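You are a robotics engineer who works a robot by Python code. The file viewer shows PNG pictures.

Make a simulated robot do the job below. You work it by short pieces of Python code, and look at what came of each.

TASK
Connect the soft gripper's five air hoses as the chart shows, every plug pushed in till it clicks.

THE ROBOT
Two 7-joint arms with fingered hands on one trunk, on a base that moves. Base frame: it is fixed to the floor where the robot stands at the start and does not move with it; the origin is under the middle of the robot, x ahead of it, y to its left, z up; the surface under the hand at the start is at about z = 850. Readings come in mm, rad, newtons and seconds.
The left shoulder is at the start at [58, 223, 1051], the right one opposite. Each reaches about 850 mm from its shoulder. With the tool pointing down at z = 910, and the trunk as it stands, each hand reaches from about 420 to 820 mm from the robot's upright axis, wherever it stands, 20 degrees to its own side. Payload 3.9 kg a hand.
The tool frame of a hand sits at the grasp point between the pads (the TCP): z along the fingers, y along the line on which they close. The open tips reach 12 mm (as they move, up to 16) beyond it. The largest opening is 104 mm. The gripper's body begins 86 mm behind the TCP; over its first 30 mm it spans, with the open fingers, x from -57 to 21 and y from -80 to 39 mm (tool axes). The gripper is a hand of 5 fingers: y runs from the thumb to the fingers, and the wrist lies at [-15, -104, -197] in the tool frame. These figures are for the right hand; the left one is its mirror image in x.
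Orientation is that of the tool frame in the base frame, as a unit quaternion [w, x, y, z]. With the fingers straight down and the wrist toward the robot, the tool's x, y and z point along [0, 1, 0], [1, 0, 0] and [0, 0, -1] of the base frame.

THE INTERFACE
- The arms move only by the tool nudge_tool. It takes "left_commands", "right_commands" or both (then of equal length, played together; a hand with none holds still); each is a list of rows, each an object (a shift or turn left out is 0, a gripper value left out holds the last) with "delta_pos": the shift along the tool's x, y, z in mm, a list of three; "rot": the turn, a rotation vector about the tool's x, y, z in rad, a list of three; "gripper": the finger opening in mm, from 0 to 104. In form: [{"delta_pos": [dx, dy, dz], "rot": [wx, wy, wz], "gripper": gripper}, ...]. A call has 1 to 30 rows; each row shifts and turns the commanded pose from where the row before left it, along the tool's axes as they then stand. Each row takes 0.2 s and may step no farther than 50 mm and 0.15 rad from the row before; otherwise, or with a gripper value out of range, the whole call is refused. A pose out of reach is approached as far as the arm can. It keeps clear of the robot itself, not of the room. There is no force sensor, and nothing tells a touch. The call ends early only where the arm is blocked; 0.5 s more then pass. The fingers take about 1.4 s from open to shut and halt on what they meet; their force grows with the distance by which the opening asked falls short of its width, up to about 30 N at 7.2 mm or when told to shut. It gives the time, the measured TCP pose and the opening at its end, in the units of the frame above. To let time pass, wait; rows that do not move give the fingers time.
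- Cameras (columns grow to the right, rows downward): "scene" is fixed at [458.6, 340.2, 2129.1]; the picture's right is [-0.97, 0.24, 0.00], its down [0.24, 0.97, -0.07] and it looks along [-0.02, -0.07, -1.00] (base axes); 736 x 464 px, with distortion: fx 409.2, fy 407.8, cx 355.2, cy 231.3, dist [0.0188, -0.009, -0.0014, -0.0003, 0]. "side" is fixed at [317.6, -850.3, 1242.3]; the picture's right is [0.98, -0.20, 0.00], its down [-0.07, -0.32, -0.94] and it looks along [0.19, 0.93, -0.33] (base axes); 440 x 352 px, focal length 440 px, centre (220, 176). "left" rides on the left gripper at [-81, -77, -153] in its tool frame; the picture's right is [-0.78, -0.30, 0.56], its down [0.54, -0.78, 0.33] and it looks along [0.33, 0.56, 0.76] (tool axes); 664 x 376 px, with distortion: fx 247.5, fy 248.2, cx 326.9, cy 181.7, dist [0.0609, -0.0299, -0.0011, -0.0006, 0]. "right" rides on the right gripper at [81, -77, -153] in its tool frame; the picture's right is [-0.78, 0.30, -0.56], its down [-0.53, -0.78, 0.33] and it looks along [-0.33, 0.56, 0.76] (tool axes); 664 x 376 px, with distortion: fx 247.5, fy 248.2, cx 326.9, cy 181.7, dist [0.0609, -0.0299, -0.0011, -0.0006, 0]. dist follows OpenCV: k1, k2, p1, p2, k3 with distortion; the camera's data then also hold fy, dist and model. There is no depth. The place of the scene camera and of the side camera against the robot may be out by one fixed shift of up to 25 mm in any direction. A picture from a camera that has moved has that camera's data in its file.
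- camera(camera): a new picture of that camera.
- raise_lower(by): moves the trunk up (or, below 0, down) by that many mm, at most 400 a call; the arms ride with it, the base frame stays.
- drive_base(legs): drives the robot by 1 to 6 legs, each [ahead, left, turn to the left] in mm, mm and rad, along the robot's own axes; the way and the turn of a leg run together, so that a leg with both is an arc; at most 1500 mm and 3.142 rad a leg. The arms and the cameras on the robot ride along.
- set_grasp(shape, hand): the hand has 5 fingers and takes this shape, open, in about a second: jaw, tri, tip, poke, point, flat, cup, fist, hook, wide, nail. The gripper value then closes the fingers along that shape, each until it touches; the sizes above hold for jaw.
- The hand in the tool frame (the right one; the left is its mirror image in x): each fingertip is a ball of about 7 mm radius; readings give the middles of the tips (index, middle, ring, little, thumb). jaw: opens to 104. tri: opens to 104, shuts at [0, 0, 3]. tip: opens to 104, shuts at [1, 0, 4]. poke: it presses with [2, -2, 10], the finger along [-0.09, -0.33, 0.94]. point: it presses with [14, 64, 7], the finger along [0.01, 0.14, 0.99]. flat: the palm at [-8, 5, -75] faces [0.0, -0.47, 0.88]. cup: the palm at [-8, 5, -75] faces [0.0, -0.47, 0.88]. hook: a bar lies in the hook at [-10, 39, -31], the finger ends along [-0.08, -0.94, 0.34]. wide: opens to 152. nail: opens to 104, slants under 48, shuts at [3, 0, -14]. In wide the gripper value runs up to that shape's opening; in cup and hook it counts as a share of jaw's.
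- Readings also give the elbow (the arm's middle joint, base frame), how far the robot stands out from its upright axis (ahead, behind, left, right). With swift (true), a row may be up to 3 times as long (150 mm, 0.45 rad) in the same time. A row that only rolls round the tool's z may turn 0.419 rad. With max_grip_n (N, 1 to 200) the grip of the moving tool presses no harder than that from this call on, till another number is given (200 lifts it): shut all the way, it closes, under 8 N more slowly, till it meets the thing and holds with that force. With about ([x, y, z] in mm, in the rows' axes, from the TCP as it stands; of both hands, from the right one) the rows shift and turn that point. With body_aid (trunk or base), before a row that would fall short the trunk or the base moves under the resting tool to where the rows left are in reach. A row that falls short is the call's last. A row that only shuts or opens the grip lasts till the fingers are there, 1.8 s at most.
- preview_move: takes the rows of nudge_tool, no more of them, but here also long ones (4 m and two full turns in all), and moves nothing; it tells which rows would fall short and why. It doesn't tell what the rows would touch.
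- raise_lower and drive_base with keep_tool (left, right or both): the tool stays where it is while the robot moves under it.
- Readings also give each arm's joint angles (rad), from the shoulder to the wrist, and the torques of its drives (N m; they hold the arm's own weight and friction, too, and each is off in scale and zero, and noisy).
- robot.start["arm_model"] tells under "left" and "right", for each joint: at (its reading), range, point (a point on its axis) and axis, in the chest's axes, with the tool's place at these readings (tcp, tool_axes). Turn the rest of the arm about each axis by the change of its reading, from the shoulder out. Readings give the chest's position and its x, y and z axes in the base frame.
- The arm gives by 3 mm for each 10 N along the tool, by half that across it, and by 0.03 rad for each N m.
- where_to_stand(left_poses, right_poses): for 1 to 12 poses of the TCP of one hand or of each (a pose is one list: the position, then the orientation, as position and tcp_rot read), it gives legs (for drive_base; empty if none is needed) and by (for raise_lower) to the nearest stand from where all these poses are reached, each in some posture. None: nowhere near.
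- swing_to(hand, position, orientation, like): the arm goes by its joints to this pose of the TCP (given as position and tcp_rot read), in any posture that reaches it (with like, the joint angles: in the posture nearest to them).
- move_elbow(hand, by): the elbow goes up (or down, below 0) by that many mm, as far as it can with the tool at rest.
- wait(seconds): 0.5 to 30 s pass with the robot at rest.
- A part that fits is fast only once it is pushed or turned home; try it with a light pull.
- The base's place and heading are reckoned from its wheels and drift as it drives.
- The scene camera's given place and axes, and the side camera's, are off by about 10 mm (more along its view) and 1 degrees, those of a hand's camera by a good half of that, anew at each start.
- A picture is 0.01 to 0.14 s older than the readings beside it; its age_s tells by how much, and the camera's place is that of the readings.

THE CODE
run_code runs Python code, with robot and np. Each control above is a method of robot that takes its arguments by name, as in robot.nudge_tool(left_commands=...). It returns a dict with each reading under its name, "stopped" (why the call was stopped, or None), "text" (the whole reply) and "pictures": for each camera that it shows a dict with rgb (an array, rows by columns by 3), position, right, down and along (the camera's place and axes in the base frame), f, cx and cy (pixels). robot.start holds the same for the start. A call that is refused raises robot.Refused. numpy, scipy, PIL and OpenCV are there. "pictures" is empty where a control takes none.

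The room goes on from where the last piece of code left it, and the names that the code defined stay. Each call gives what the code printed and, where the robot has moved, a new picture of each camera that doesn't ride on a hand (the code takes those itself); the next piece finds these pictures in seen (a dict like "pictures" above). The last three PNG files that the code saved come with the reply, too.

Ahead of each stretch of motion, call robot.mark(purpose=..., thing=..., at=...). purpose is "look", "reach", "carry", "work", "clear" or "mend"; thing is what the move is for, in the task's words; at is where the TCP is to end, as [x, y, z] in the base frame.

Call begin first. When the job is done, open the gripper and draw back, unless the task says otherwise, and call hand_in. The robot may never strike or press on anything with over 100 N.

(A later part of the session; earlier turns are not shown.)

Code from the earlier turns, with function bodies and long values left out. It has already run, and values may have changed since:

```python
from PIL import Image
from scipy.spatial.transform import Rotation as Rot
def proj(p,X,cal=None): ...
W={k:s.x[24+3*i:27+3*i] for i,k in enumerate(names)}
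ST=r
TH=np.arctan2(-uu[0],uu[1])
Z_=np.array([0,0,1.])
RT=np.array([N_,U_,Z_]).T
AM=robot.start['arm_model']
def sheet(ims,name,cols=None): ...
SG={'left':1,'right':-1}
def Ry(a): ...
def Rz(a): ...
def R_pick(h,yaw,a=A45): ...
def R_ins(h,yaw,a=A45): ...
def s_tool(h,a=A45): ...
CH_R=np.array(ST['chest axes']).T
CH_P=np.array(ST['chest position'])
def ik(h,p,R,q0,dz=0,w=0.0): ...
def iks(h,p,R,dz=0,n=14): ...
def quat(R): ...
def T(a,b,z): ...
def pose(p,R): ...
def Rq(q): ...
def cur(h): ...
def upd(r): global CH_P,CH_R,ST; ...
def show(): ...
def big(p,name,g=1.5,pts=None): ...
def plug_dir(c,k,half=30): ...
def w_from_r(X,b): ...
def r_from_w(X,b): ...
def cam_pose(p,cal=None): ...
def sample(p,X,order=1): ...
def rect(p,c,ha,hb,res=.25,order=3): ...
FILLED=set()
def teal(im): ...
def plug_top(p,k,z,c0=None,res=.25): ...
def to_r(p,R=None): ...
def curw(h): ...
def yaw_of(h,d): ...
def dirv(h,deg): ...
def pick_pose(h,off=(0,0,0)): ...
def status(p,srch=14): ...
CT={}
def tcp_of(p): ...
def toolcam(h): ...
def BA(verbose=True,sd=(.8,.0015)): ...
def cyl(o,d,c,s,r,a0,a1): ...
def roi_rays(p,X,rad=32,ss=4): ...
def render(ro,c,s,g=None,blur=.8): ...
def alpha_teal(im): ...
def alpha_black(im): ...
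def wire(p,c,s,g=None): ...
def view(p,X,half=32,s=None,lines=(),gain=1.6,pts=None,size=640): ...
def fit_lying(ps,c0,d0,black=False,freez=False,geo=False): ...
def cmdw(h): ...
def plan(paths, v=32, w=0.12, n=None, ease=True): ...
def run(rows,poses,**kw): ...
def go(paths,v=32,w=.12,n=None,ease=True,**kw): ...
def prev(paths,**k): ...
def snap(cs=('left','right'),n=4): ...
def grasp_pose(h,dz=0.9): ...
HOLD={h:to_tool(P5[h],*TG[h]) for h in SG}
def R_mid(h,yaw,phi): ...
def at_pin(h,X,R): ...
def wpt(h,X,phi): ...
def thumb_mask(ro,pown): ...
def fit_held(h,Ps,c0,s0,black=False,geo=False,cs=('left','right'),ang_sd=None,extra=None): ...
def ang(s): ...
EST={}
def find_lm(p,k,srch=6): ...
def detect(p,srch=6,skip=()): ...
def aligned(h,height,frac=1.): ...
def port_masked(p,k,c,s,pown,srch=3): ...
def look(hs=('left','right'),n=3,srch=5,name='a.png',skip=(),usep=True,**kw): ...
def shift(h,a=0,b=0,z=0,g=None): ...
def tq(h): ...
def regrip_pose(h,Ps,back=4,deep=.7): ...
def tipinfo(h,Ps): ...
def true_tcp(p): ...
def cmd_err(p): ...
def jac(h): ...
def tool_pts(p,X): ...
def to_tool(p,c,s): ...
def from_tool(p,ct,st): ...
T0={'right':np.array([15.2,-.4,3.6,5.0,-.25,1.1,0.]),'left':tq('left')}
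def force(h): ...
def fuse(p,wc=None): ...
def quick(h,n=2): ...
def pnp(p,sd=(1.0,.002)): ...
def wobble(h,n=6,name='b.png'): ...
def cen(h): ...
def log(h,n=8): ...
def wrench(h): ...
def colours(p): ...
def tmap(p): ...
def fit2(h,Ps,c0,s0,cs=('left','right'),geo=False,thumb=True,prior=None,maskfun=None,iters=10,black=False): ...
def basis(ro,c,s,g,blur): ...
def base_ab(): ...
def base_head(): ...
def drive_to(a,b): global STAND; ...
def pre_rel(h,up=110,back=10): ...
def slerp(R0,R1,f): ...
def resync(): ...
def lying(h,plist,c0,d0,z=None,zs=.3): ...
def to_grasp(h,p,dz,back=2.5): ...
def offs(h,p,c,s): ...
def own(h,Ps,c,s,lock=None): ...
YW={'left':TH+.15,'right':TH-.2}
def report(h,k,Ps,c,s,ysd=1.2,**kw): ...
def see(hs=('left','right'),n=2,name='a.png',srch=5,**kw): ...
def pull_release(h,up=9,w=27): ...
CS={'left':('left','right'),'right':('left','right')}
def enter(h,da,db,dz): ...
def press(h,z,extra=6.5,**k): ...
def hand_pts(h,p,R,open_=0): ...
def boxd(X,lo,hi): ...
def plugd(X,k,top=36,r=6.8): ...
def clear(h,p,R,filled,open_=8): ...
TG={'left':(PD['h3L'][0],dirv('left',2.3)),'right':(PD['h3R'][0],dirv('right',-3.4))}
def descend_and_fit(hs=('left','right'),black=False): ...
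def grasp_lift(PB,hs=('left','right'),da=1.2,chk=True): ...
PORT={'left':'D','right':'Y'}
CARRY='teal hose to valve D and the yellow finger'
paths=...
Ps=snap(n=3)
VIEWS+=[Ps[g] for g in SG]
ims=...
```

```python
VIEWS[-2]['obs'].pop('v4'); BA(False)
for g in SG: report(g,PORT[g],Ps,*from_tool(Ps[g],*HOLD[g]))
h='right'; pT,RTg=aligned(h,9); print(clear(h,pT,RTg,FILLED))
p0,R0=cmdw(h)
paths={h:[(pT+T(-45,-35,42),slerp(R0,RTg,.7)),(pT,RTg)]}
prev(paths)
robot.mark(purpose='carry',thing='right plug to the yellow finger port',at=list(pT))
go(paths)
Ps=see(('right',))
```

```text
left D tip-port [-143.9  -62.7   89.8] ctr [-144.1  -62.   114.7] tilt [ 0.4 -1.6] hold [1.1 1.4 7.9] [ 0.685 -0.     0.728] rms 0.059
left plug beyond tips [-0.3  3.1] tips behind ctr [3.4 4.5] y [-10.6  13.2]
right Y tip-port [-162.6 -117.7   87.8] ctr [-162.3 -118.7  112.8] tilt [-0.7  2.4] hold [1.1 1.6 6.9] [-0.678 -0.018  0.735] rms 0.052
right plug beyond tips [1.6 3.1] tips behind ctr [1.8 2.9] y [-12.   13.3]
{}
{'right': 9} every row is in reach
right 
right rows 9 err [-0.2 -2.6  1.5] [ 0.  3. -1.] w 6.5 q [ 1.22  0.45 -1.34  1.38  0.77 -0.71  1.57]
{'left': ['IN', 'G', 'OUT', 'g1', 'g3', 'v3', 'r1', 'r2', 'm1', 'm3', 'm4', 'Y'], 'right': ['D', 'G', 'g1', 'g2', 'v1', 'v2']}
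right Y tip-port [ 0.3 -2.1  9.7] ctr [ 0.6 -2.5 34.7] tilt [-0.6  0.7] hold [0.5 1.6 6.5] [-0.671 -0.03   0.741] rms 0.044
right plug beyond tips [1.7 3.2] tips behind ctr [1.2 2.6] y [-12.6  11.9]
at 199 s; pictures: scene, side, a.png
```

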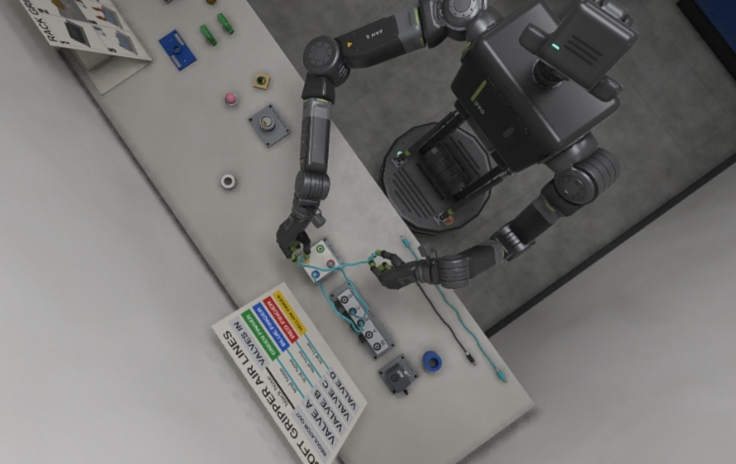

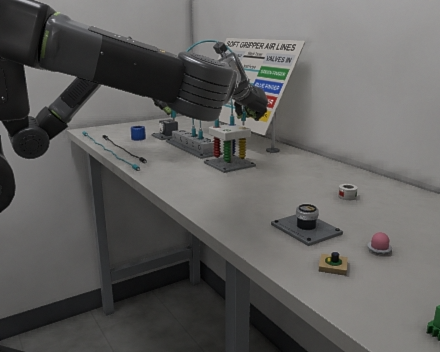

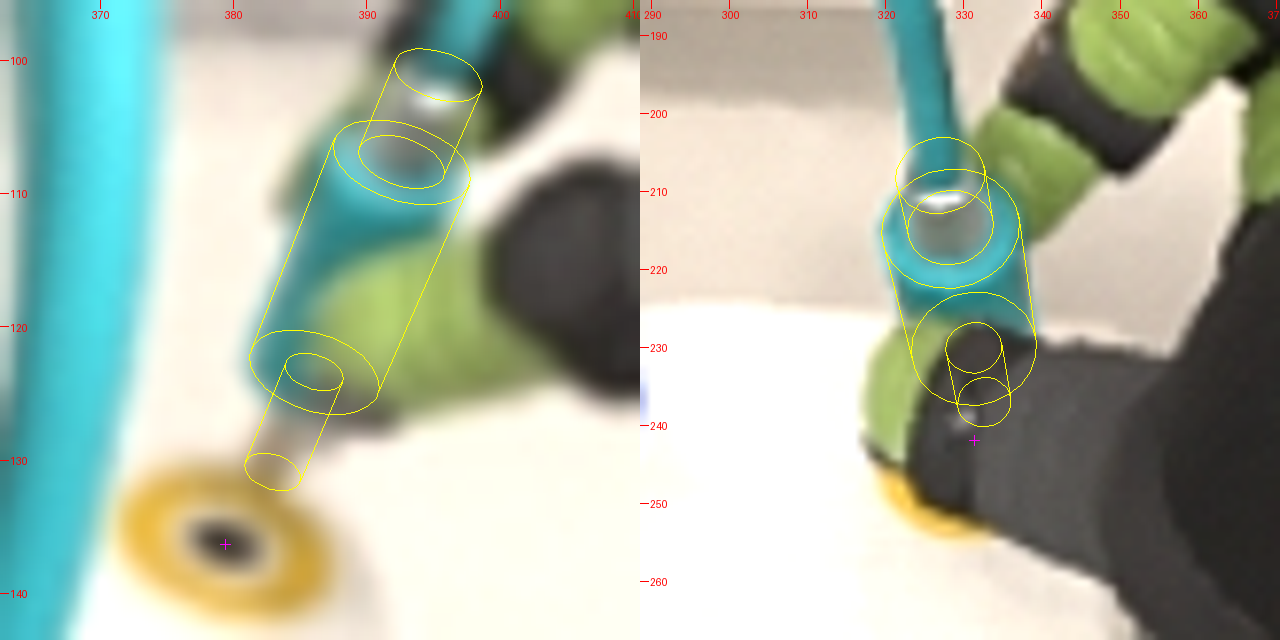

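```python
robot.mark(purpose='work',thing='plug into the yellow finger port',at=list(W['Y']+[0,0,17]))
go({h:[shift(h,-0.3,1.9,-7.5)]},n=3)
Ps=see(('right',)); T0[h]=tq(h)
```

```text
right rows 3 err [-1.1 -2.6 -0.3] [ 0.  3. -1.] w 6.5 q [ 1.2   0.44 -1.34  1.37  0.75 -0.7   1.58]
{'left': ['IN', 'G', 'OUT', 'g1', 'g3', 'v3', 'r1', 'r2', 'm1', 'm3', 'm4'], 'right': ['IN', 'D', 'G', 'g1', 'g2', 'v1', 'v2']}
right Y tip-port [0.4 0.6 1.3] ctr [ 0.2 -0.6 26.3] tilt [0.3 2.6] hold [1.1 1.5 6.1] [-0.645 -0.02   0.764] rms 0.089
right plug beyond tips [1.9 3.4] tips behind ctr [0.4 2.1] y [-12.7  11.8]
at 200 s; pictures: scene, side, a.png
```

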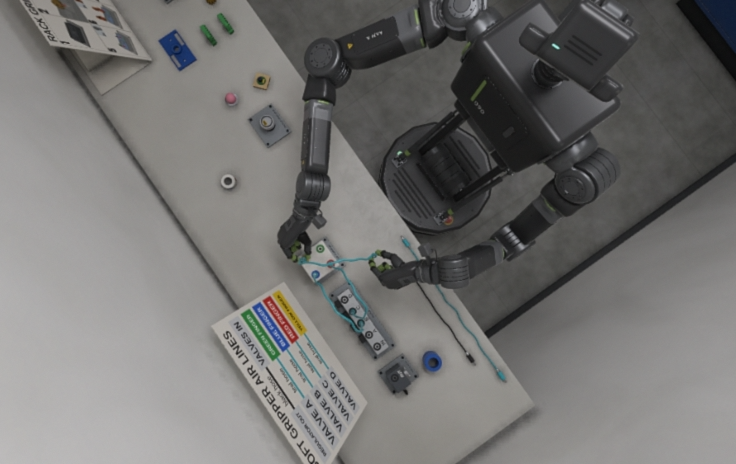

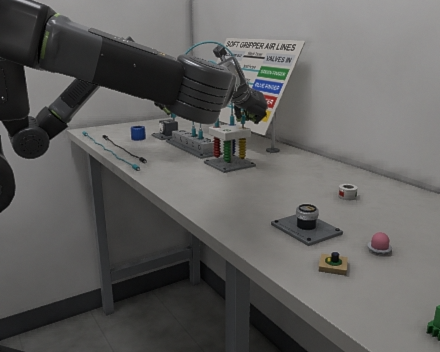

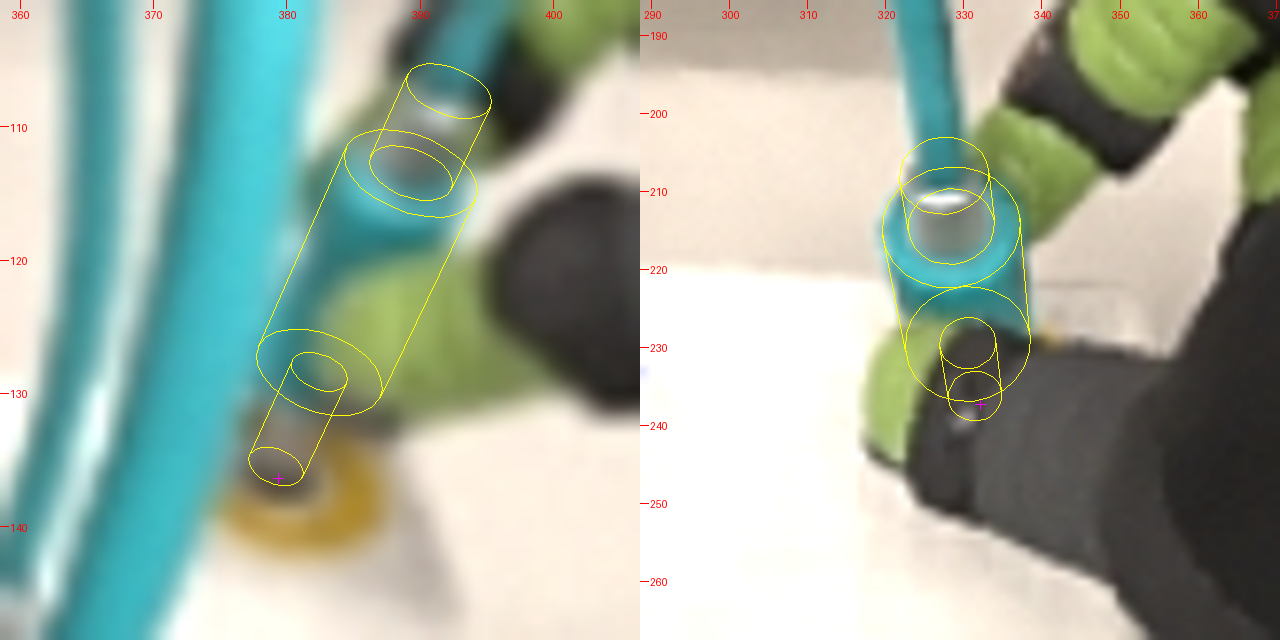

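```python
HY=(np.array([0.5,1.6,6.5]),np.array([-0.671,-0.03,0.741])/np.linalg.norm([-0.671,-0.03,0.741]))
def kin(h,Ps,hold=None):
    c,s=from_tool(Ps[h],*(hold or HOLD[h])); k=PORT[h]; EST[h]=(c,s)
    print(h,k,'kin tip-port',((c+25*s-W[k])@RT).round(1),'ctr',((c-W[k])@RT).round(1),'tilt',ang(s))
kin(h,Ps,HY); HOLD[h]=HY
report(h,'Y',Ps,*from_tool(Ps[h],*HY),cs=(h,)); HOLD[h]=HY
```

```text
right Y kin tip-port [ 0.  -0.4  0.5] ctr [ 0.3 -0.8 25.5] tilt [-0.6  0.8]
right Y tip-port [-0.1  0.1 -0.6] ctr [ 0.6 -0.5 24.4] tilt [-1.7  1.5] hold [-0.   1.9  7.5] [-0.664 -0.051  0.746] rms 0.045
right plug beyond tips [2.  3.5] tips behind ctr [2.6 3.5] y [-12.3  12.2]
at 200 s; pictures: none, as the robot has not moved
```

```python
CS[h]=('right',)
go({h:[shift(h,0,0.2,-1),shift(h,0,0.2,-5.5)]},n=3); print('F',force(h))
Ps=see((h,),cs=CS[h]); kin(h,Ps,HY)
```

```text
right rows 3 err [-1.3 -2.2  0.5] [ 0.  3. -1.] w 7.4 q [ 1.19  0.44 -1.34  1.37  0.74 -0.69  1.58]
F [-2.6 -2.4  4.8]
{'left': ['IN', 'G', 'OUT', 'g1', 'g3', 'v3', 'r1', 'r2', 'm1', 'm3'], 'right': ['IN', 'D', 'G', 'g1', 'g2', 'v1', 'v2']}
right Y tip-port [-0.6 -0.3 -4.2] ctr [ 0.5 -0.3 20.7] tilt [-2.5  0.2] hold [-0.2  2.   7.6] [-0.683 -0.061  0.728] rms 0.041
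right plug beyond tips [2.  3.6] tips behind ctr [3.9 3.4] y [-10.8  12.3]
right Y kin tip-port [-0.3 -0.1 -3. ] ctr [-0.  -0.5 22. ] tilt [-0.6  0.8]
at 202 s; pictures: scene, side, a.png
```

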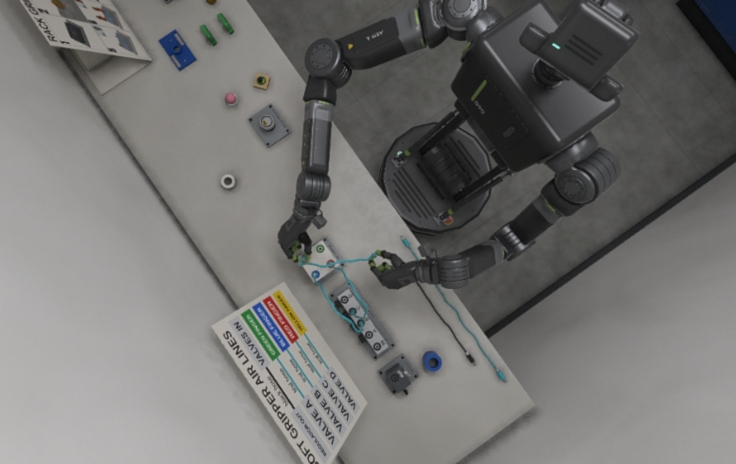

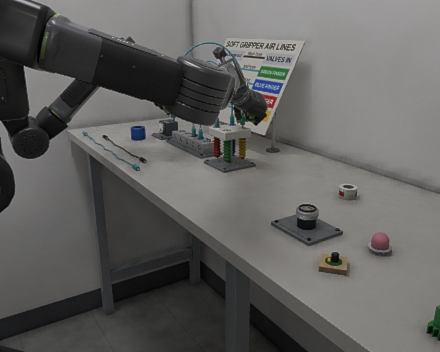

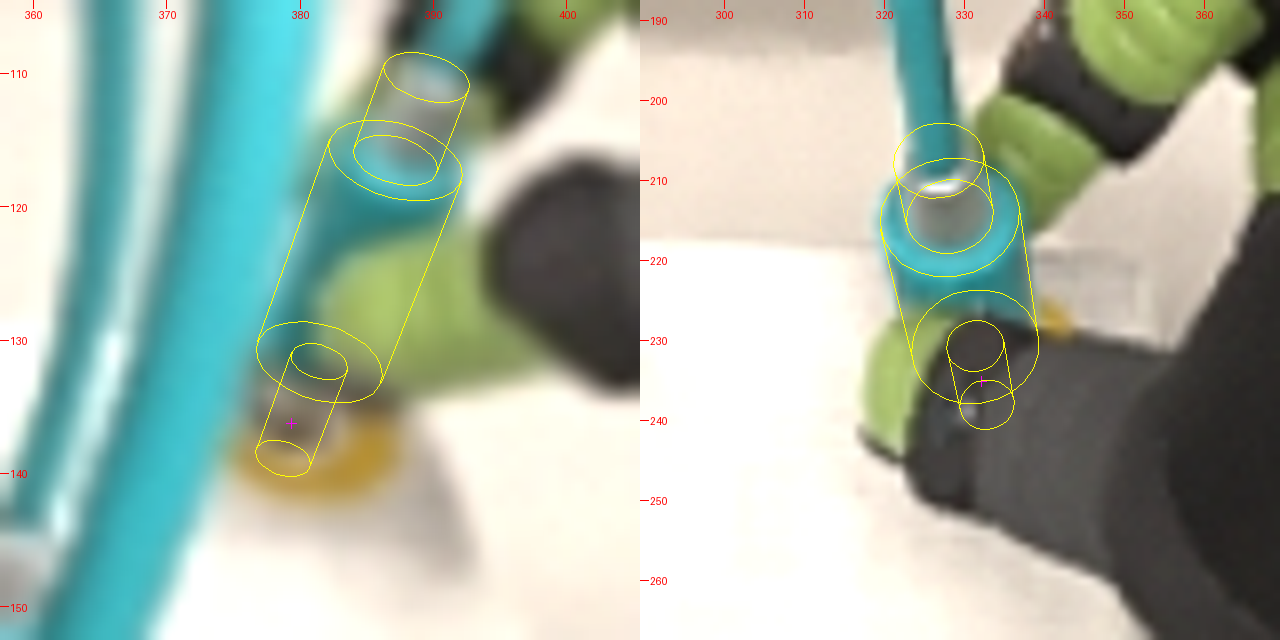

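```python
HOLD[h]=HY
z=press(h,22.0); kin(h,Ps:=snap(n=1),HY) if False else None; print(z)
```

```text
right rows 5 err [-0.2 -1.2  8.2] [ 6. -6. -4.] w 8.1 q [ 1.17  0.44 -1.33  1.35  0.72 -0.66  1.58]
F [-1.1 -2.4 13.6]
{'left': ['IN', 'G', 'OUT', 'g1', 'g3', 'v3', 'r1', 'r2', 'm1', 'm3', 'm4'], 'right': ['IN', 'D', 'G', 'g1', 'g2', 'v1', 'v2']}
right Y tip-port [ -2.   -0.6 -12.1] ctr [ 0.3  0.  12.7] tilt [-5.3 -1.4] hold [0.7 1.8 5.7] [-0.709 -0.109  0.697] rms 0.04
right plug beyond tips [1.3 1. ] tips behind ctr [2.3 1.2] y [-11.   10.3]
12.744146218875244
at 204 s; pictures: scene, side, a.png
```

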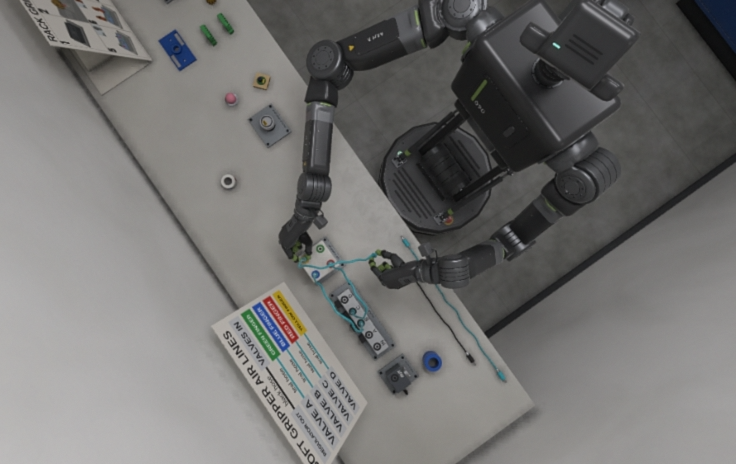

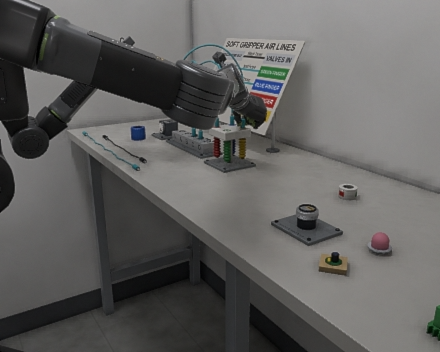

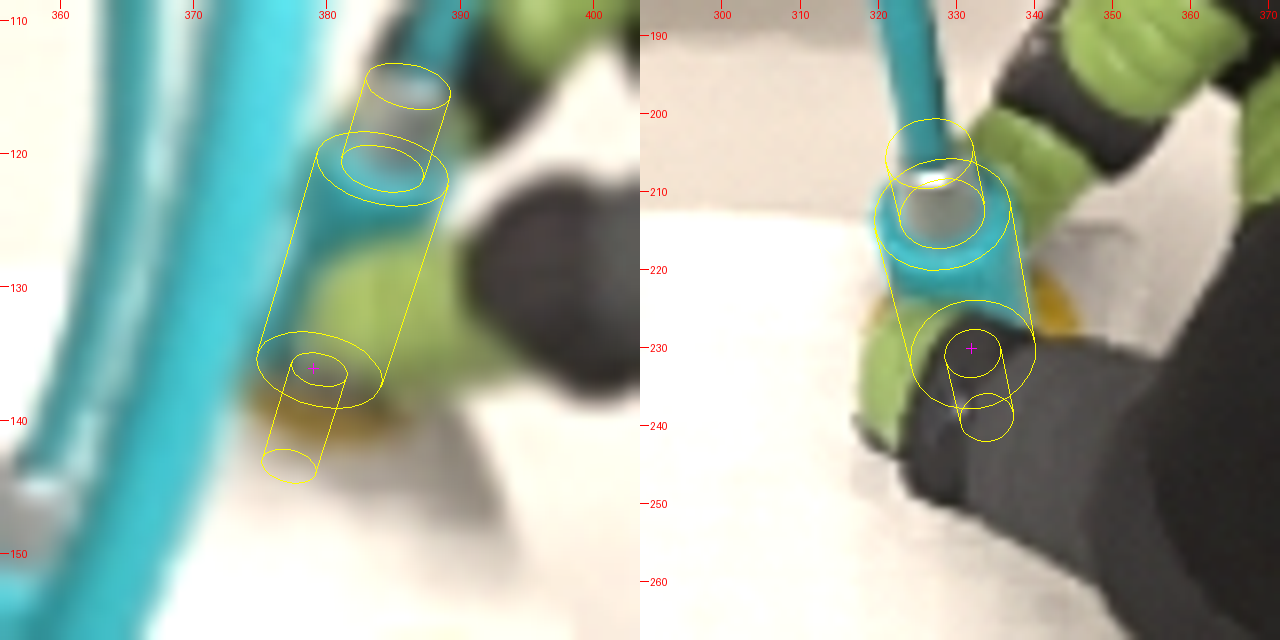

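```python
ok=pull_release(h,up=11); print(ok)
```

```text
right rows 3 err [-1.5 -2.  -4.4] [-2.  7. -3.] w 7.7 q [ 1.18  0.44 -1.33  1.36  0.73 -0.69  1.57]
pull F [-2.3 -0.3 -4.5]
{'left': ['IN', 'G', 'OUT', 'g1', 'g3', 'v3', 'r1', 'r2', 'm1', 'm2', 'm4'], 'right': ['IN', 'D', 'G', 'g1', 'g2', 'v1', 'v2']}
right Y tip-port [ -2.8  -0.8 -11.3] ctr [-1.6 -0.6 13.6] tilt [-2.8 -0.6] hold [-1.3  0.3  5.9] [-0.692 -0.059  0.719] rms 0.042
right plug beyond tips [-1.8  2.4] tips behind ctr [5.7 1.5] y [-11.8  10.3]
right rows 1 err [-1.2 -1.7  1.1] [-0.  5. -4.] w 25.4 q [ 1.18  0.44 -1.33  1.36  0.73 -0.68  1.57]
True
at 207 s; pictures: scene, side, a.png
```

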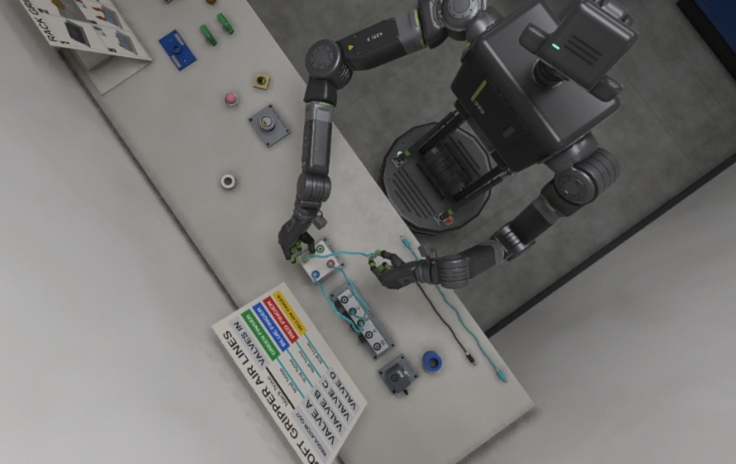

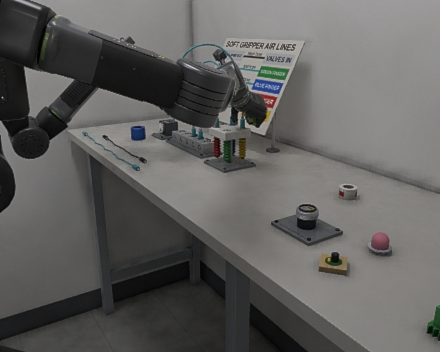

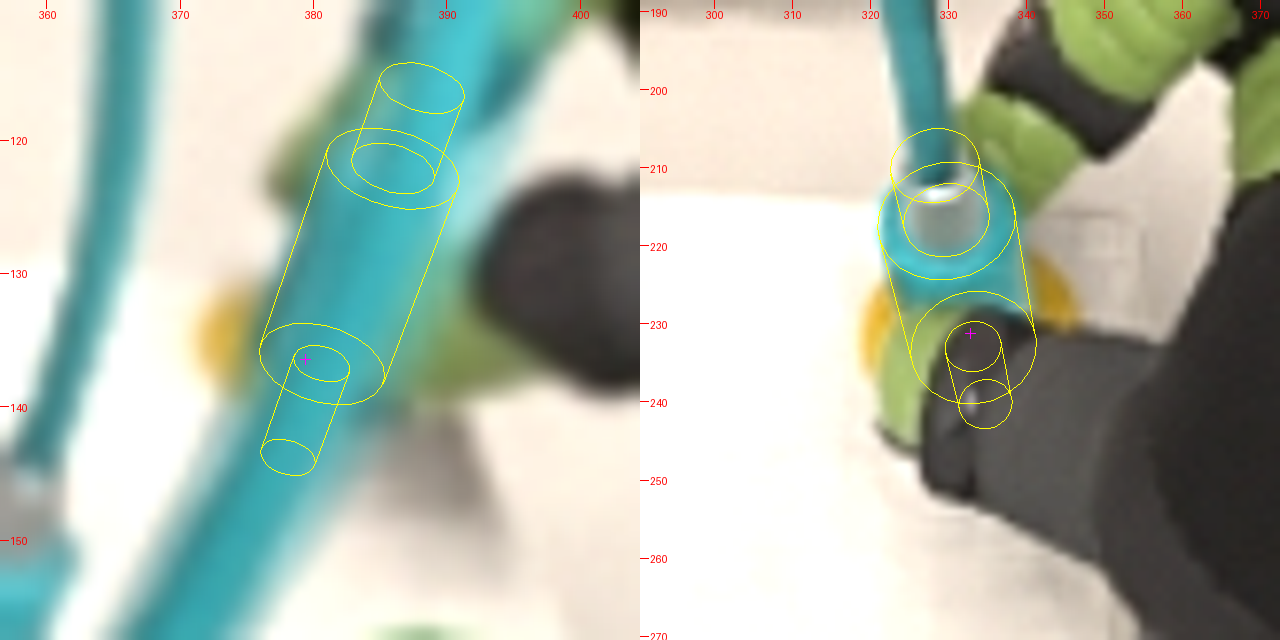

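```python
h='left'
print(CH_P, ST['chest'] if 'chest' in ST else [k for k in ST if 'chest' in k])
qL=np.array(ST['left_joint angles']); print(np.array(AM['left']['range']))
for dy in [50,60,70,80,90,100]:
    R=R_ins(h,TH+np.radians(dy)); p,R=at_pin(h,W['D']+[0,0,16],R)
    pr,Rr=to_r(p,R)
    print(dy,clear(h,p,R,FILLED),'cam',((p+R@CT[h][0])@RT).round(0))
```

```text
[  -5.5   73.9 1240.9] ['chest position', 'chest axes']
[[-1.152  2.967]
 [-0.401  2.566]
 [-2.566  2.566]
 [ 0.035  2.513]
 [-2.862  2.862]
 [-2.007  2.007]
 [-3.002  3.002]]
50 {'vblock': (7, 'th1'), 'B': (19, 'ring'), 'C': (-5, 'mid'), 'Chose': (-11, 'idx3')} cam [ 578.  217. 1074.]
60 {'vblock': (7, 'th1'), 'C': (-6, 'idx2'), 'Chose': (-9, 'idx3')} cam [ 584.  201. 1074.]
70 {'vblock': (7, 'th1'), 'C': (-4, 'idx2'), 'Chose': (-2, 'idx2')} cam [ 592.  187. 1074.]
80 {'vblock': (7, 'th1'), 'C': (-1, 'idx2'), 'Chose': (3, 'idx2')} cam [ 603.  175. 1074.]
90 {'vblock': (7, 'th1'), 'C': (3, 'idx2'), 'Chose': (8, 'idx2')} cam [ 615.  164. 1074.]
100 {'gblock': (19, 'th3'), 'vblock': (7, 'th1'), 'Rhose': (19, 'cam'), 'C': (7, 'idx1'), 'Chose': (11, 'idx1')} cam [ 630.  156. 1074.]
at 207 s; pictures: none, as the robot has not moved
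```

```python
print([k for k in ST if 'stand' in k or 'robot' in k], [ST[k] for k in ST if 'stand' in k])
h='left'
def pose_for(h,k,yaw,height,hold=None):
    ct,st=hold or HOLD[h]; R=R_ins(h,yaw); s=R@st; ax=np.cross(s,-Z_); n_=np.linalg.norm(ax)
    R=Rot.from_rotvec(ax/n_*np.arcsin(n_)).as_matrix()@R
    return W[k]+[0,0,height+25]-R@ct,R
pD,RDt=pose_for(h,'D',TH+np.radians(86),13)
pL0,RL0=cmdw(h)
pathL=[(T(552,212,990),slerp(RL0,RDt,.55)),(pD+T(-52,-3,20),slerp(RL0,RDt,.97)),(pD,RDt)]
pR0,RR0=cmdw('right'); outR=-Rz(YW['right'])@np.array([0,1.,0])
pathR=[(pR0+38*outR+[0,0,24],RR0),(pR0+T(-70,-110,55),RR0),(T(520,-150,1030),RR0)]
prev({'left':pathL,'right':pathR})
CH_P=np.array(ST['chest position']); print(CH_R, ST['chest axes'])
q=qL
for p,R in pathL:
    q,e,m,el=ik(h,*to_r(p,R),q,w=2); print(q.round(2),round(e,1),round(m,2),(el@RT).round(0),'wrist',((p+R@np.array([15,-104,-197]))@RT).round(0),clear(h,p,R,FILLED,0))
```

```text
['robot x, y, heading', 'stands out'] [[679.0, 330.0, 362.0, 419.0]]
{'left': 16, 'right': 16} every row is in reach
left 
[[ 0.933 -0.358  0.007]
 [ 0.358  0.933  0.003]
 [-0.007 -0.     1.   ]] [[0.9335, 0.3585, -0.0073], [-0.3585, 0.9335, -0.0002], [0.0068, 0.0028, 1.0]]
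[ 0.23  0.   -0.26  2.13 -0.28 -1.44  1.34] 0.0 0.38 [150. 289. 926.] wrist [ 372.  224. 1122.] {}
[ 0.4  -0.13 -0.34  1.69 -0.78 -1.55  1.87] 0.0 0.28 [203. 245. 950.] wrist [ 456.  150. 1088.] {}
[ 0.54 -0.13 -0.33  1.41 -0.76 -1.47  2.  ] 0.0 0.28 [241. 245. 972.] wrist [ 512.  146. 1068.] {'C': (19, 'idx1'), 'Chose': (13, 'idx2')}
at 207 s; pictures: scene, side
```

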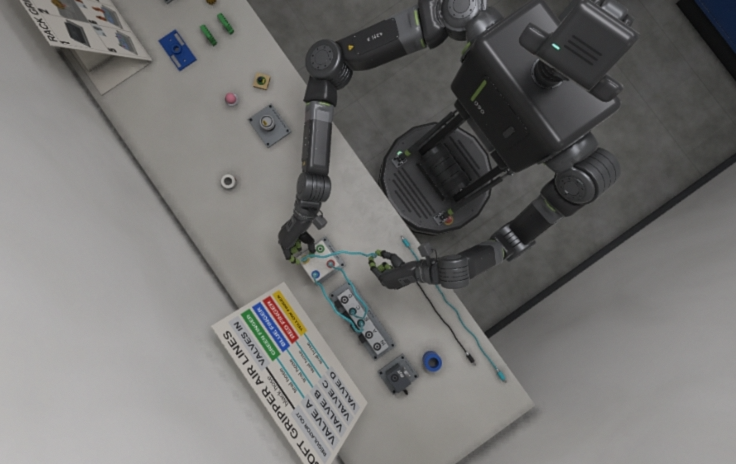

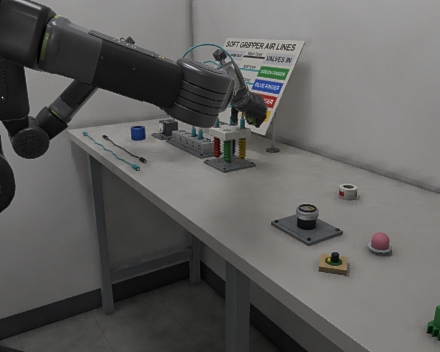

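```python
pathR=[(pR0+38*outR+[0,0,24],RR0),(pR0+T(-60,-105,45),RR0),(T(530,-110,1000),RR0)]
robot.mark(purpose='carry',thing='left plug to valve D (right hand draws back)',at=list(pD))
go({'left':pathL,'right':pathR})
HD=HOLD['left']
CS['left']=('left',)
Ps=see(('left',),cs=CS['left']); kin('left',Ps,HD)
sheet([Image.fromarray(Ps[g]['rgb'].astype(np.uint8)).resize((1328,752)) for g in SG],'b.png',1)
```

```text
left rows 16 err [-2.4 -0.1  1.8] [ 4.  0. -4.] w 7.8 q [ 0.61  0.03 -0.54  1.43 -0.57 -1.59  2.14]
right rows 16 err [ 1.1 -1.5 -0.3] [-0.  5. -4.] w 25.4 q [ 1.02  1.19 -1.29  2.06  0.78 -0.59  1.61]
{'left': ['IN', 'A', 'g3', 'v1', 'v2', 'r1', 'r2', 'r3'], 'right': ['G', 'g1', 'g2', 'g4', 'v1']}
left D tip-port [-1.  -4.  13.8] ctr [-1.8 -1.  38.6] tilt [ 1.8 -6.7] hold [1.6 1.3 7.8] [ 0.651 -0.118  0.75 ] rms 0.047
left plug beyond tips [0.6 2.3] tips behind ctr [4.8 2.5] y [-11.4  12.4]
left D kin tip-port [-1.3 -0.9 13.8] ctr [-1.3 -1.  38.8] tilt [0.  0.2]
at 212 s; pictures: scene, side, a.png, b.png
```

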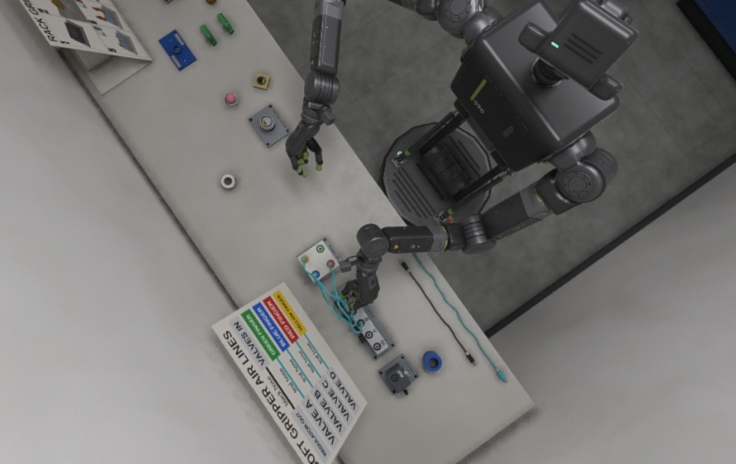

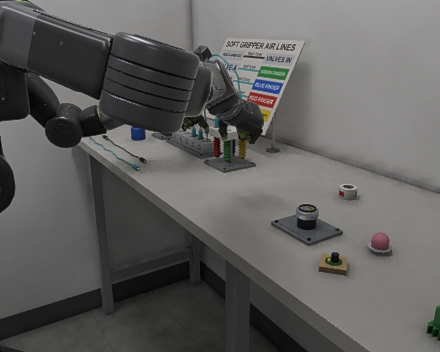

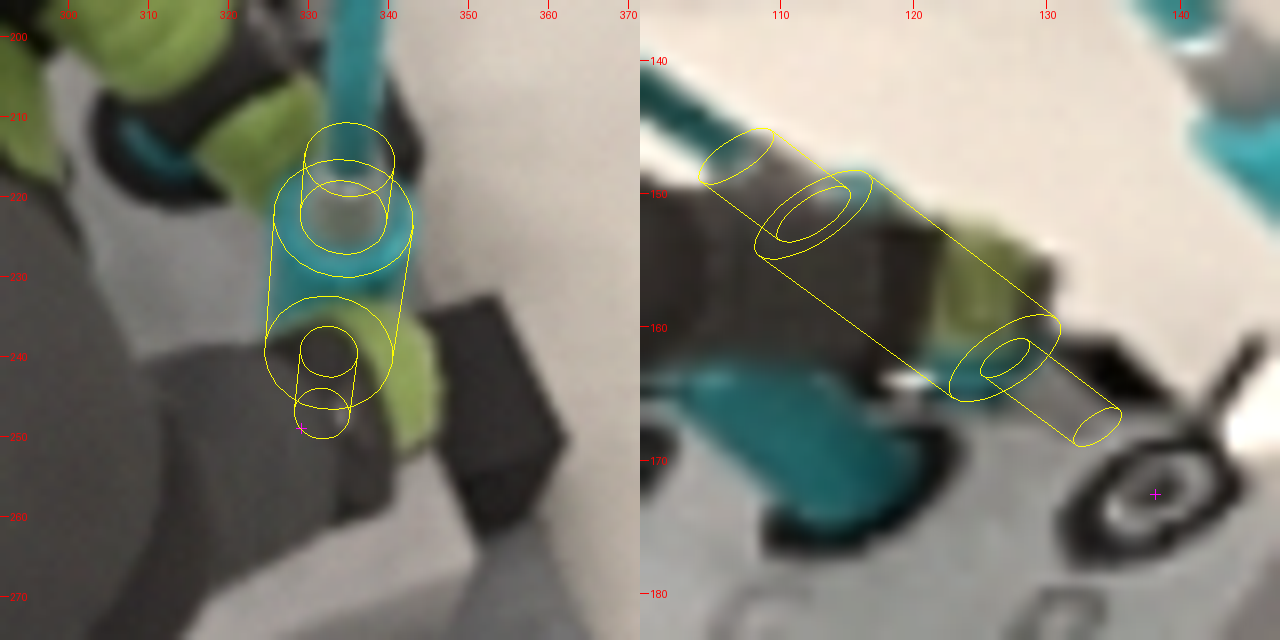

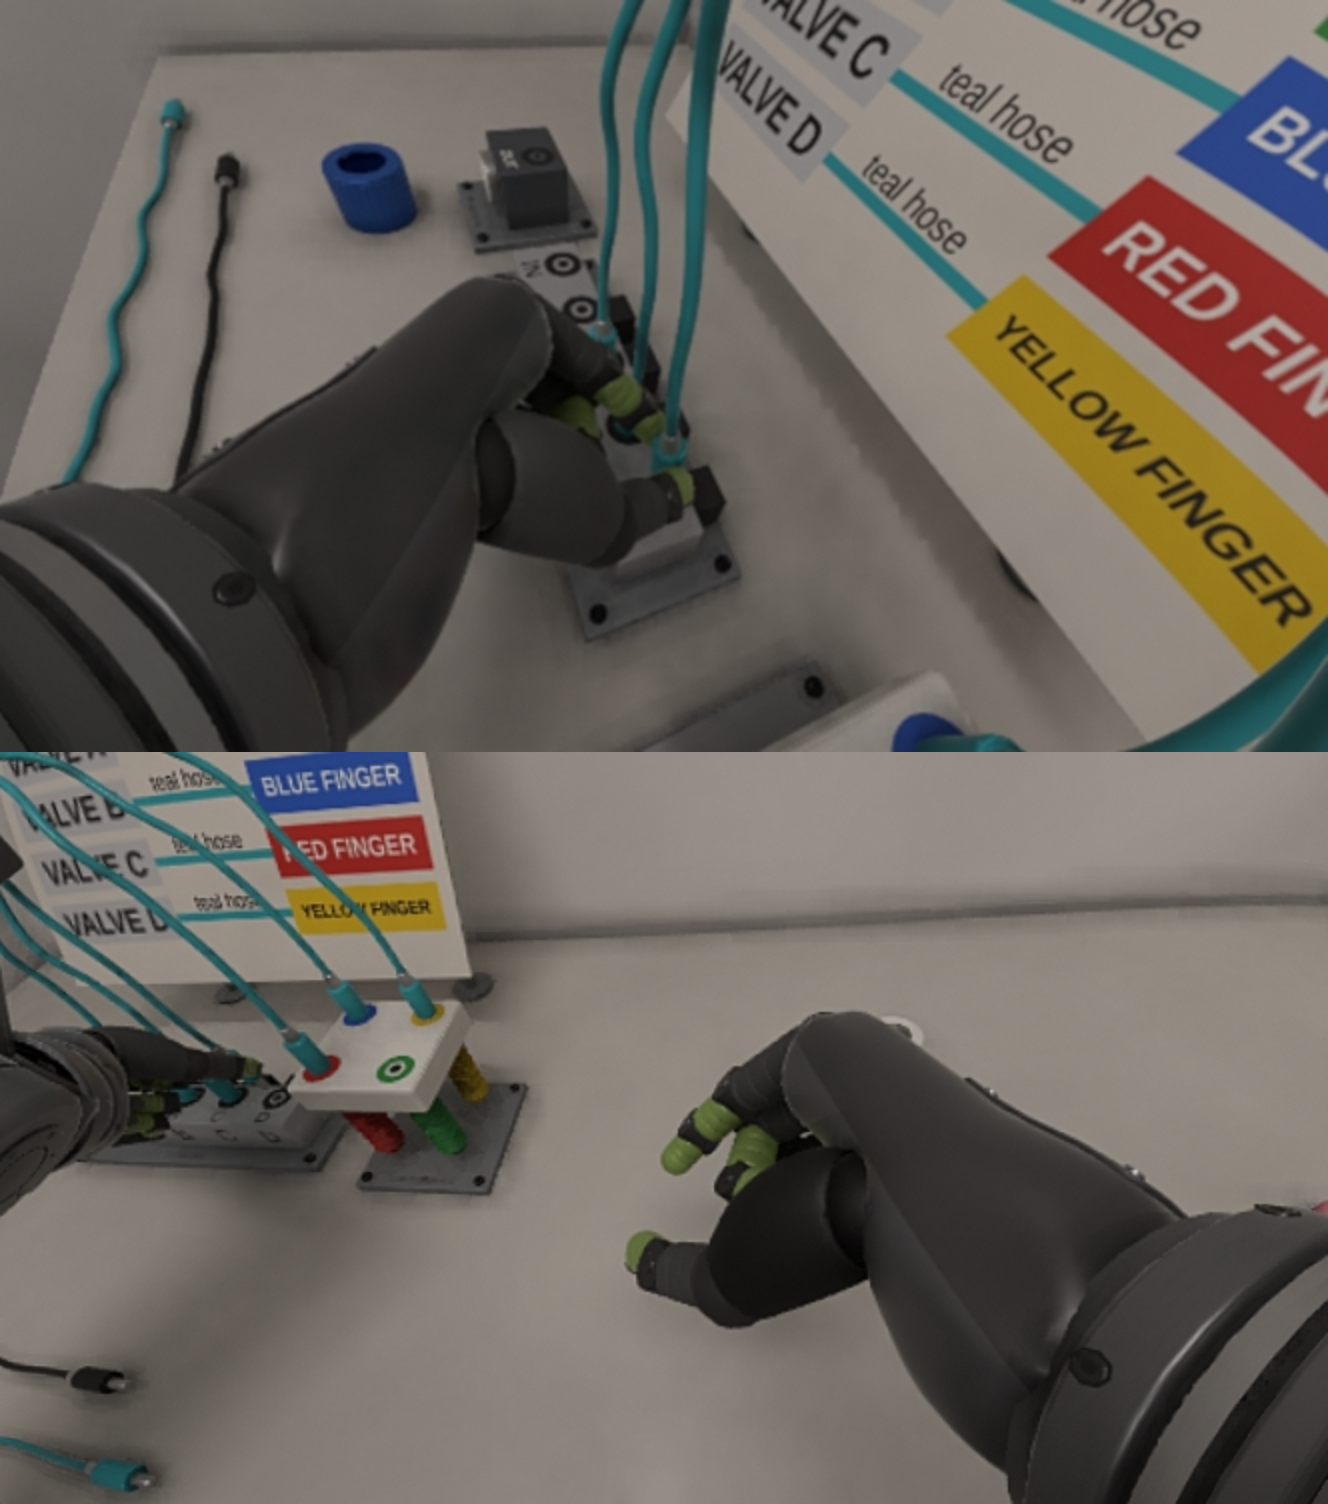

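```python
Ps=snap(n=5)
for g in SG: fuse(Ps[g]); detect(Ps[g],5); pnp(Ps[g]); status(Ps[g],5)
r=find_lm(Ps['right'],'D',4); print(r)
if r is not None and r[1]>.8: Ps['right']['obs']['D']=r[0]; pnp(Ps['right'])
print({g:Ps[g]['d'].round(4) for g in SG})
h='left'; c0,s0=from_tool(Ps[h],*HD)
ims=[]
report(h,'D',Ps,c0,s0,cs=(h,)); A1=EST[h]
report(h,'D',Ps,c0,s0); A2=EST[h]
for g,hf in (('left',24),('right',20)):
    ims.append(view(Ps[g],c0+8*s0,hf,gain=2.2,size=480))
    ims.append(view(Ps[g],c0+8*s0,hf,gain=2.2,size=480,lines=wire(Ps[g],c0,s0),pts=[proj(Ps[g],W['D'])]))
    ims.append(view(Ps[g],c0+8*s0,hf,gain=2.2,size=480,lines=wire(Ps[g],*A1),pts=[proj(Ps[g],W['D'])]))
sheet(ims,'a.png',3); HOLD[h]=HD
```

```text
left IN:0.95,0.46,[-0.  0.]; A:0.95,0.48,[-0.   0.1]; OUT:0.80,0.17,[-0.2  0.2]; g3:0.98,0.53,[-0.  -0.1]; v1:0.98,0.55,[-0.   0.1]; v2:0.97,0.52,[-0.1  0. ]; v4:0.78,0.34,[1.8 0.7]; r1:0.92,0.35,[0.1 0.2]; r2:0.90,0.34,[-0.1  0. ]; r3:0.96,0.35,[ 0.  -0.6]
right D:0.71,0.49,[-0.5  0.2]; G:0.97,0.42,[-0. -0.]; g1:0.96,0.49,[-0.1  0.1]; g2:0.92,0.56,[0.  0.3]; g4:0.91,0.44,[ 0.1 -0.1]; v1:0.86,0.50,[0.1 0.1]
(array([137.931, 172.814]), np.float32(0.7149747), np.float32(0.4918178), array([-0.487,  0.009,  0.   ]), array([[ 74.138,  73.674,  73.354, ..., 130.691, 130.772, 130.901],
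       [ 74.433,  73.518,  72.759, ..., 129.323, 129.337, 129.396],
       [ 74.862,  73.462,  72.174, ..., 127.829, 127.768, 127.745],
       ...,
       [ 79.518,  79.676,  79.81 , ...,  80.163,  81.218,  82.092],
       [ 79.398,  79.555,  79.69 , ...,  82.05 ,  82.708,  83.228],
       [ 79.305,  79.462,  79.6  , ...,  83.961,  84.241,  84.398]], shape=(85, 85), dtype=float32))
{'left': array([ 1.76 ,  0.564,  0.776,  0.   ,  0.001, -0.001]), 'right': array([ 0.296, -0.494,  0.238,  0.001,  0.001, -0.   ])}
left D tip-port [-1.2 -4.1 14.1] ctr [-1.9 -1.2 38.9] tilt [ 1.7 -6.6] hold [1.4 1.2 7.4] [ 0.653 -0.116  0.748] rms 0.046
left plug beyond tips [0.4 2.2] tips behind ctr [4.4 2.1] y [-11.5  12.3]
left D tip-port [-1.4 -4.7 14.5] ctr [-2.1 -1.5 39.2] tilt [ 1.6 -7.3] hold [1.3 0.9 7.1] [ 0.653 -0.128  0.747] rms 0.049
left plug beyond tips [0.3 2. ] tips behind ctr [4.3 1.7] y [-11.8  12. ]
at 212 s; pictures: a.png
```

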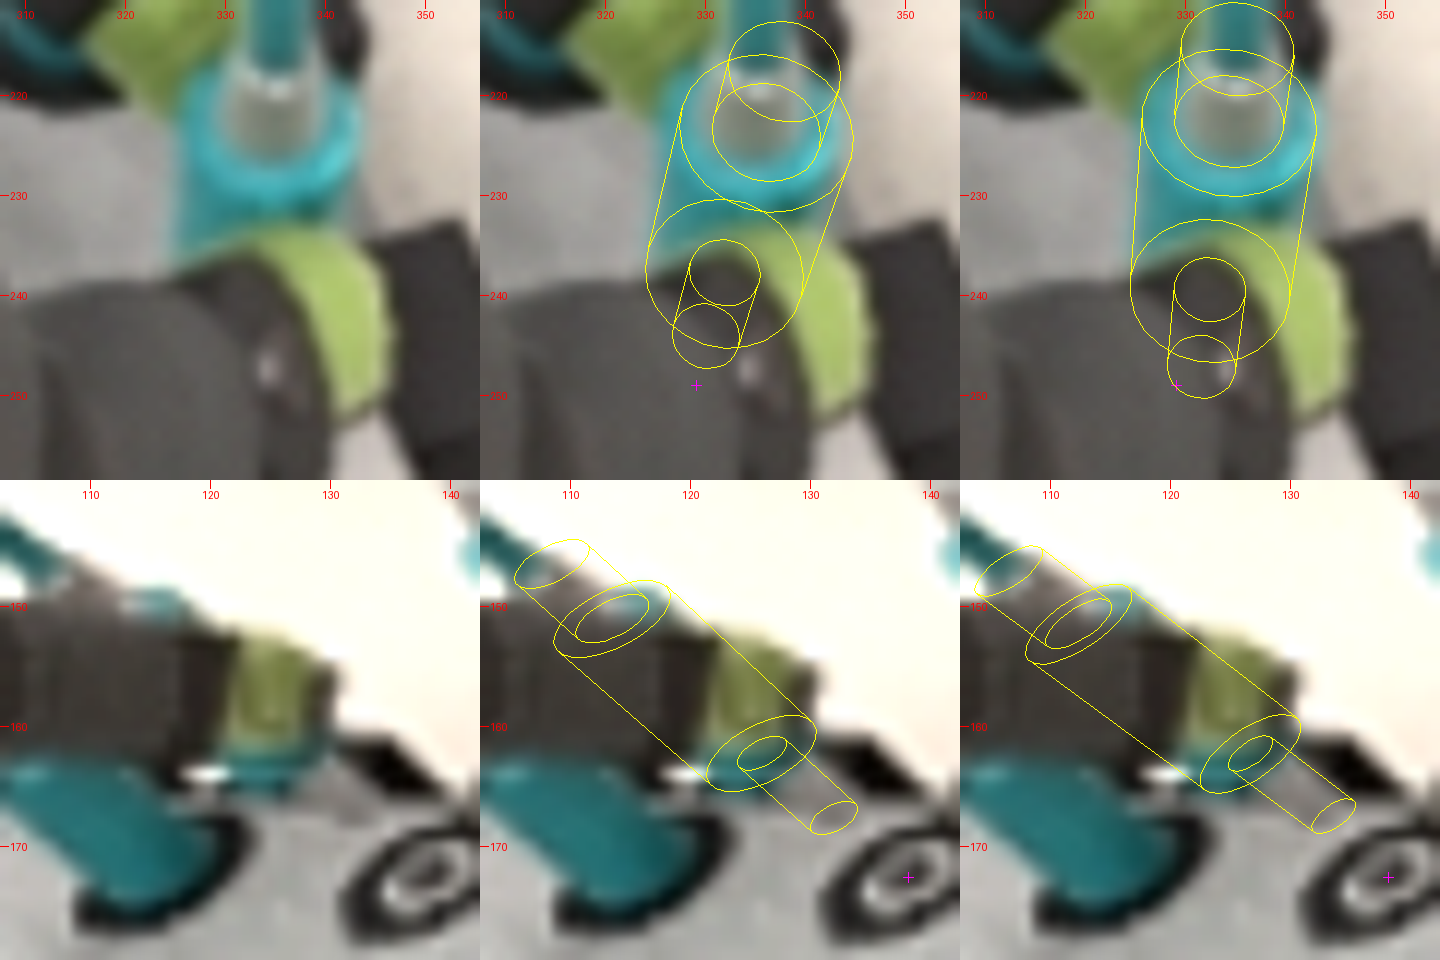

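```python
EST[h]=((A1[0]+A2[0])/2,(A1[1]+A2[1])/np.linalg.norm(A1[1]+A2[1])); HOLD[h]=to_tool(Ps[h],*EST[h])
p,R=aligned(h,4); print(clear(h,p+[0,0,-18],R,FILLED,4), ((p-cmdw(h)[0])@RT).round(1))
robot.mark(purpose='work',thing='plug into valve D',at=list(W['D']+[0,0,17]))
go({h:[(p,R)]},n=3)
CS[h]=('left','right')
Ps=see((h,),n=4); T0[h]=tq(h)
```

```text
{'vblock': (3, 'th1'), 'Rhose': (11, 'cam'), 'C': (6, 'idx2'), 'Chose': (10, 'idx2')} [  2.1   0.7 -10. ]
left rows 3 err [-1.   0.3  1.4] [ 3. -4. -2.] w 7.8 q [ 0.64  0.03 -0.61  1.34 -0.63 -1.6   2.14]
{'left': ['IN', 'v1', 'v2', 'r1', 'r3'], 'right': ['G', 'g1', 'g2', 'g4']}
left D tip-port [2.1 0.6 4.5] ctr [ 1.6  0.4 29.5] tilt [1.3 0.3] hold [1.1 0.9 7. ] [ 0.641 -0.114  0.759] rms 0.05
left plug beyond tips [0.4 2.1] tips behind ctr [3.9 1.7] y [-11.8  12. ]
at 213 s; pictures: scene, side, a.png
```

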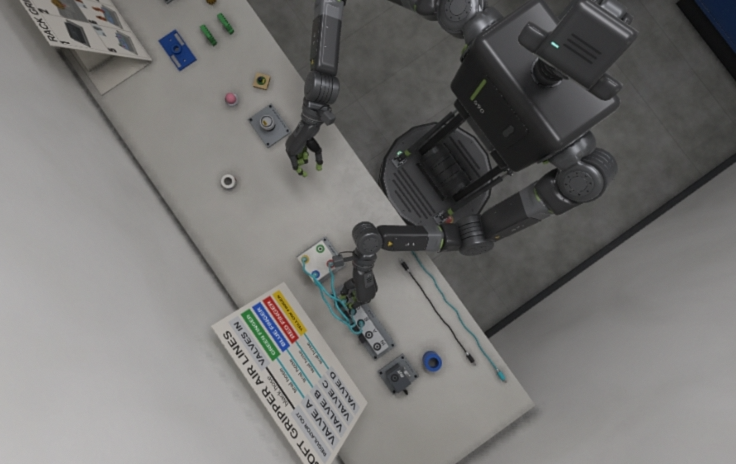

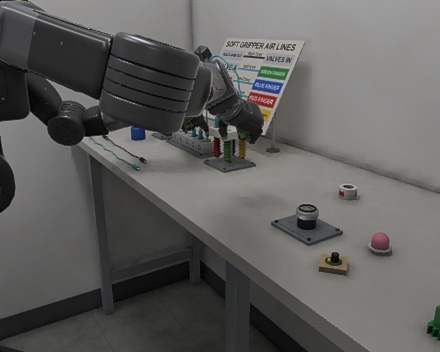

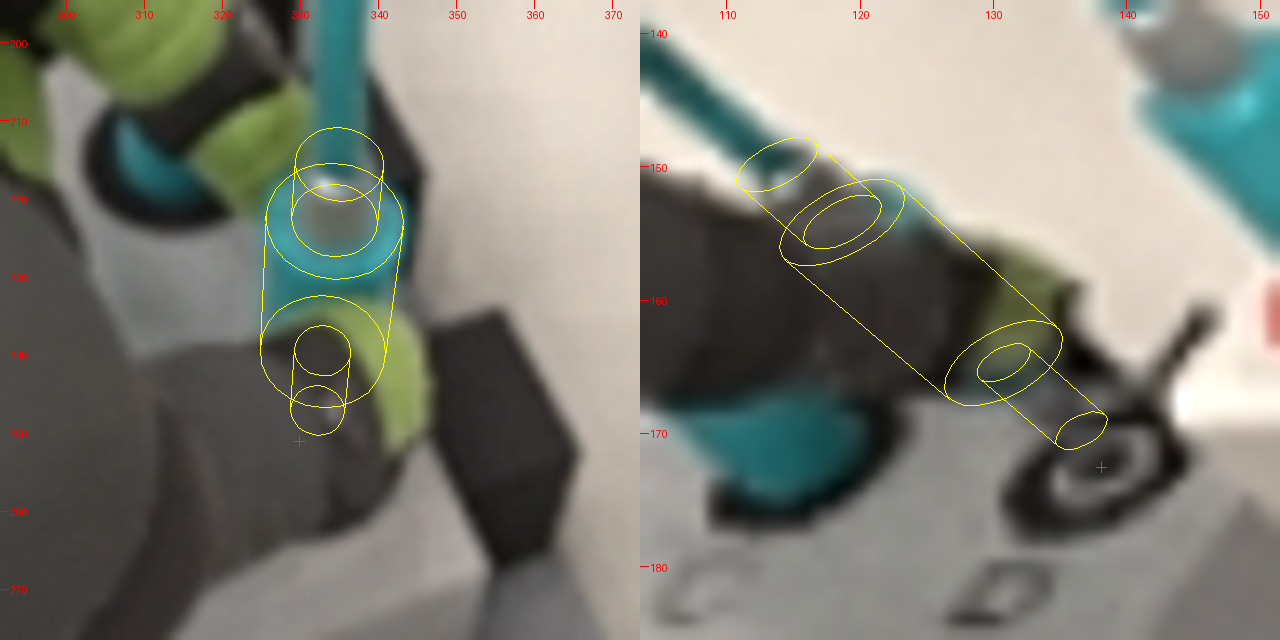

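```python
go({h:[shift(h,-1.9,-0.6,-2.8)]},n=2)
Ps=see((h,),n=4); T0[h]=tq(h)
```

```text
left rows 2 err [-0.7 -1.5  0.4] [ 2. -4. -2.] w 7.8 q [ 0.63  0.02 -0.61  1.34 -0.63 -1.6   2.15]
{'left': ['IN', 'v1', 'v2', 'r1', 'r3'], 'right': ['G', 'g1', 'g2', 'g4']}
left D tip-port [-0.2 -2.9  4.6] ctr [-1.  -3.  29.6] tilt [1.9 0.4] hold [-0.4 -0.5  4.1] [ 0.634 -0.112  0.765] rms 0.114
left plug beyond tips [-0.3  1.4] tips behind ctr [ 0.8 -1.3] y [-13.2  10.6]
at 214 s; pictures: scene, side, a.png
```

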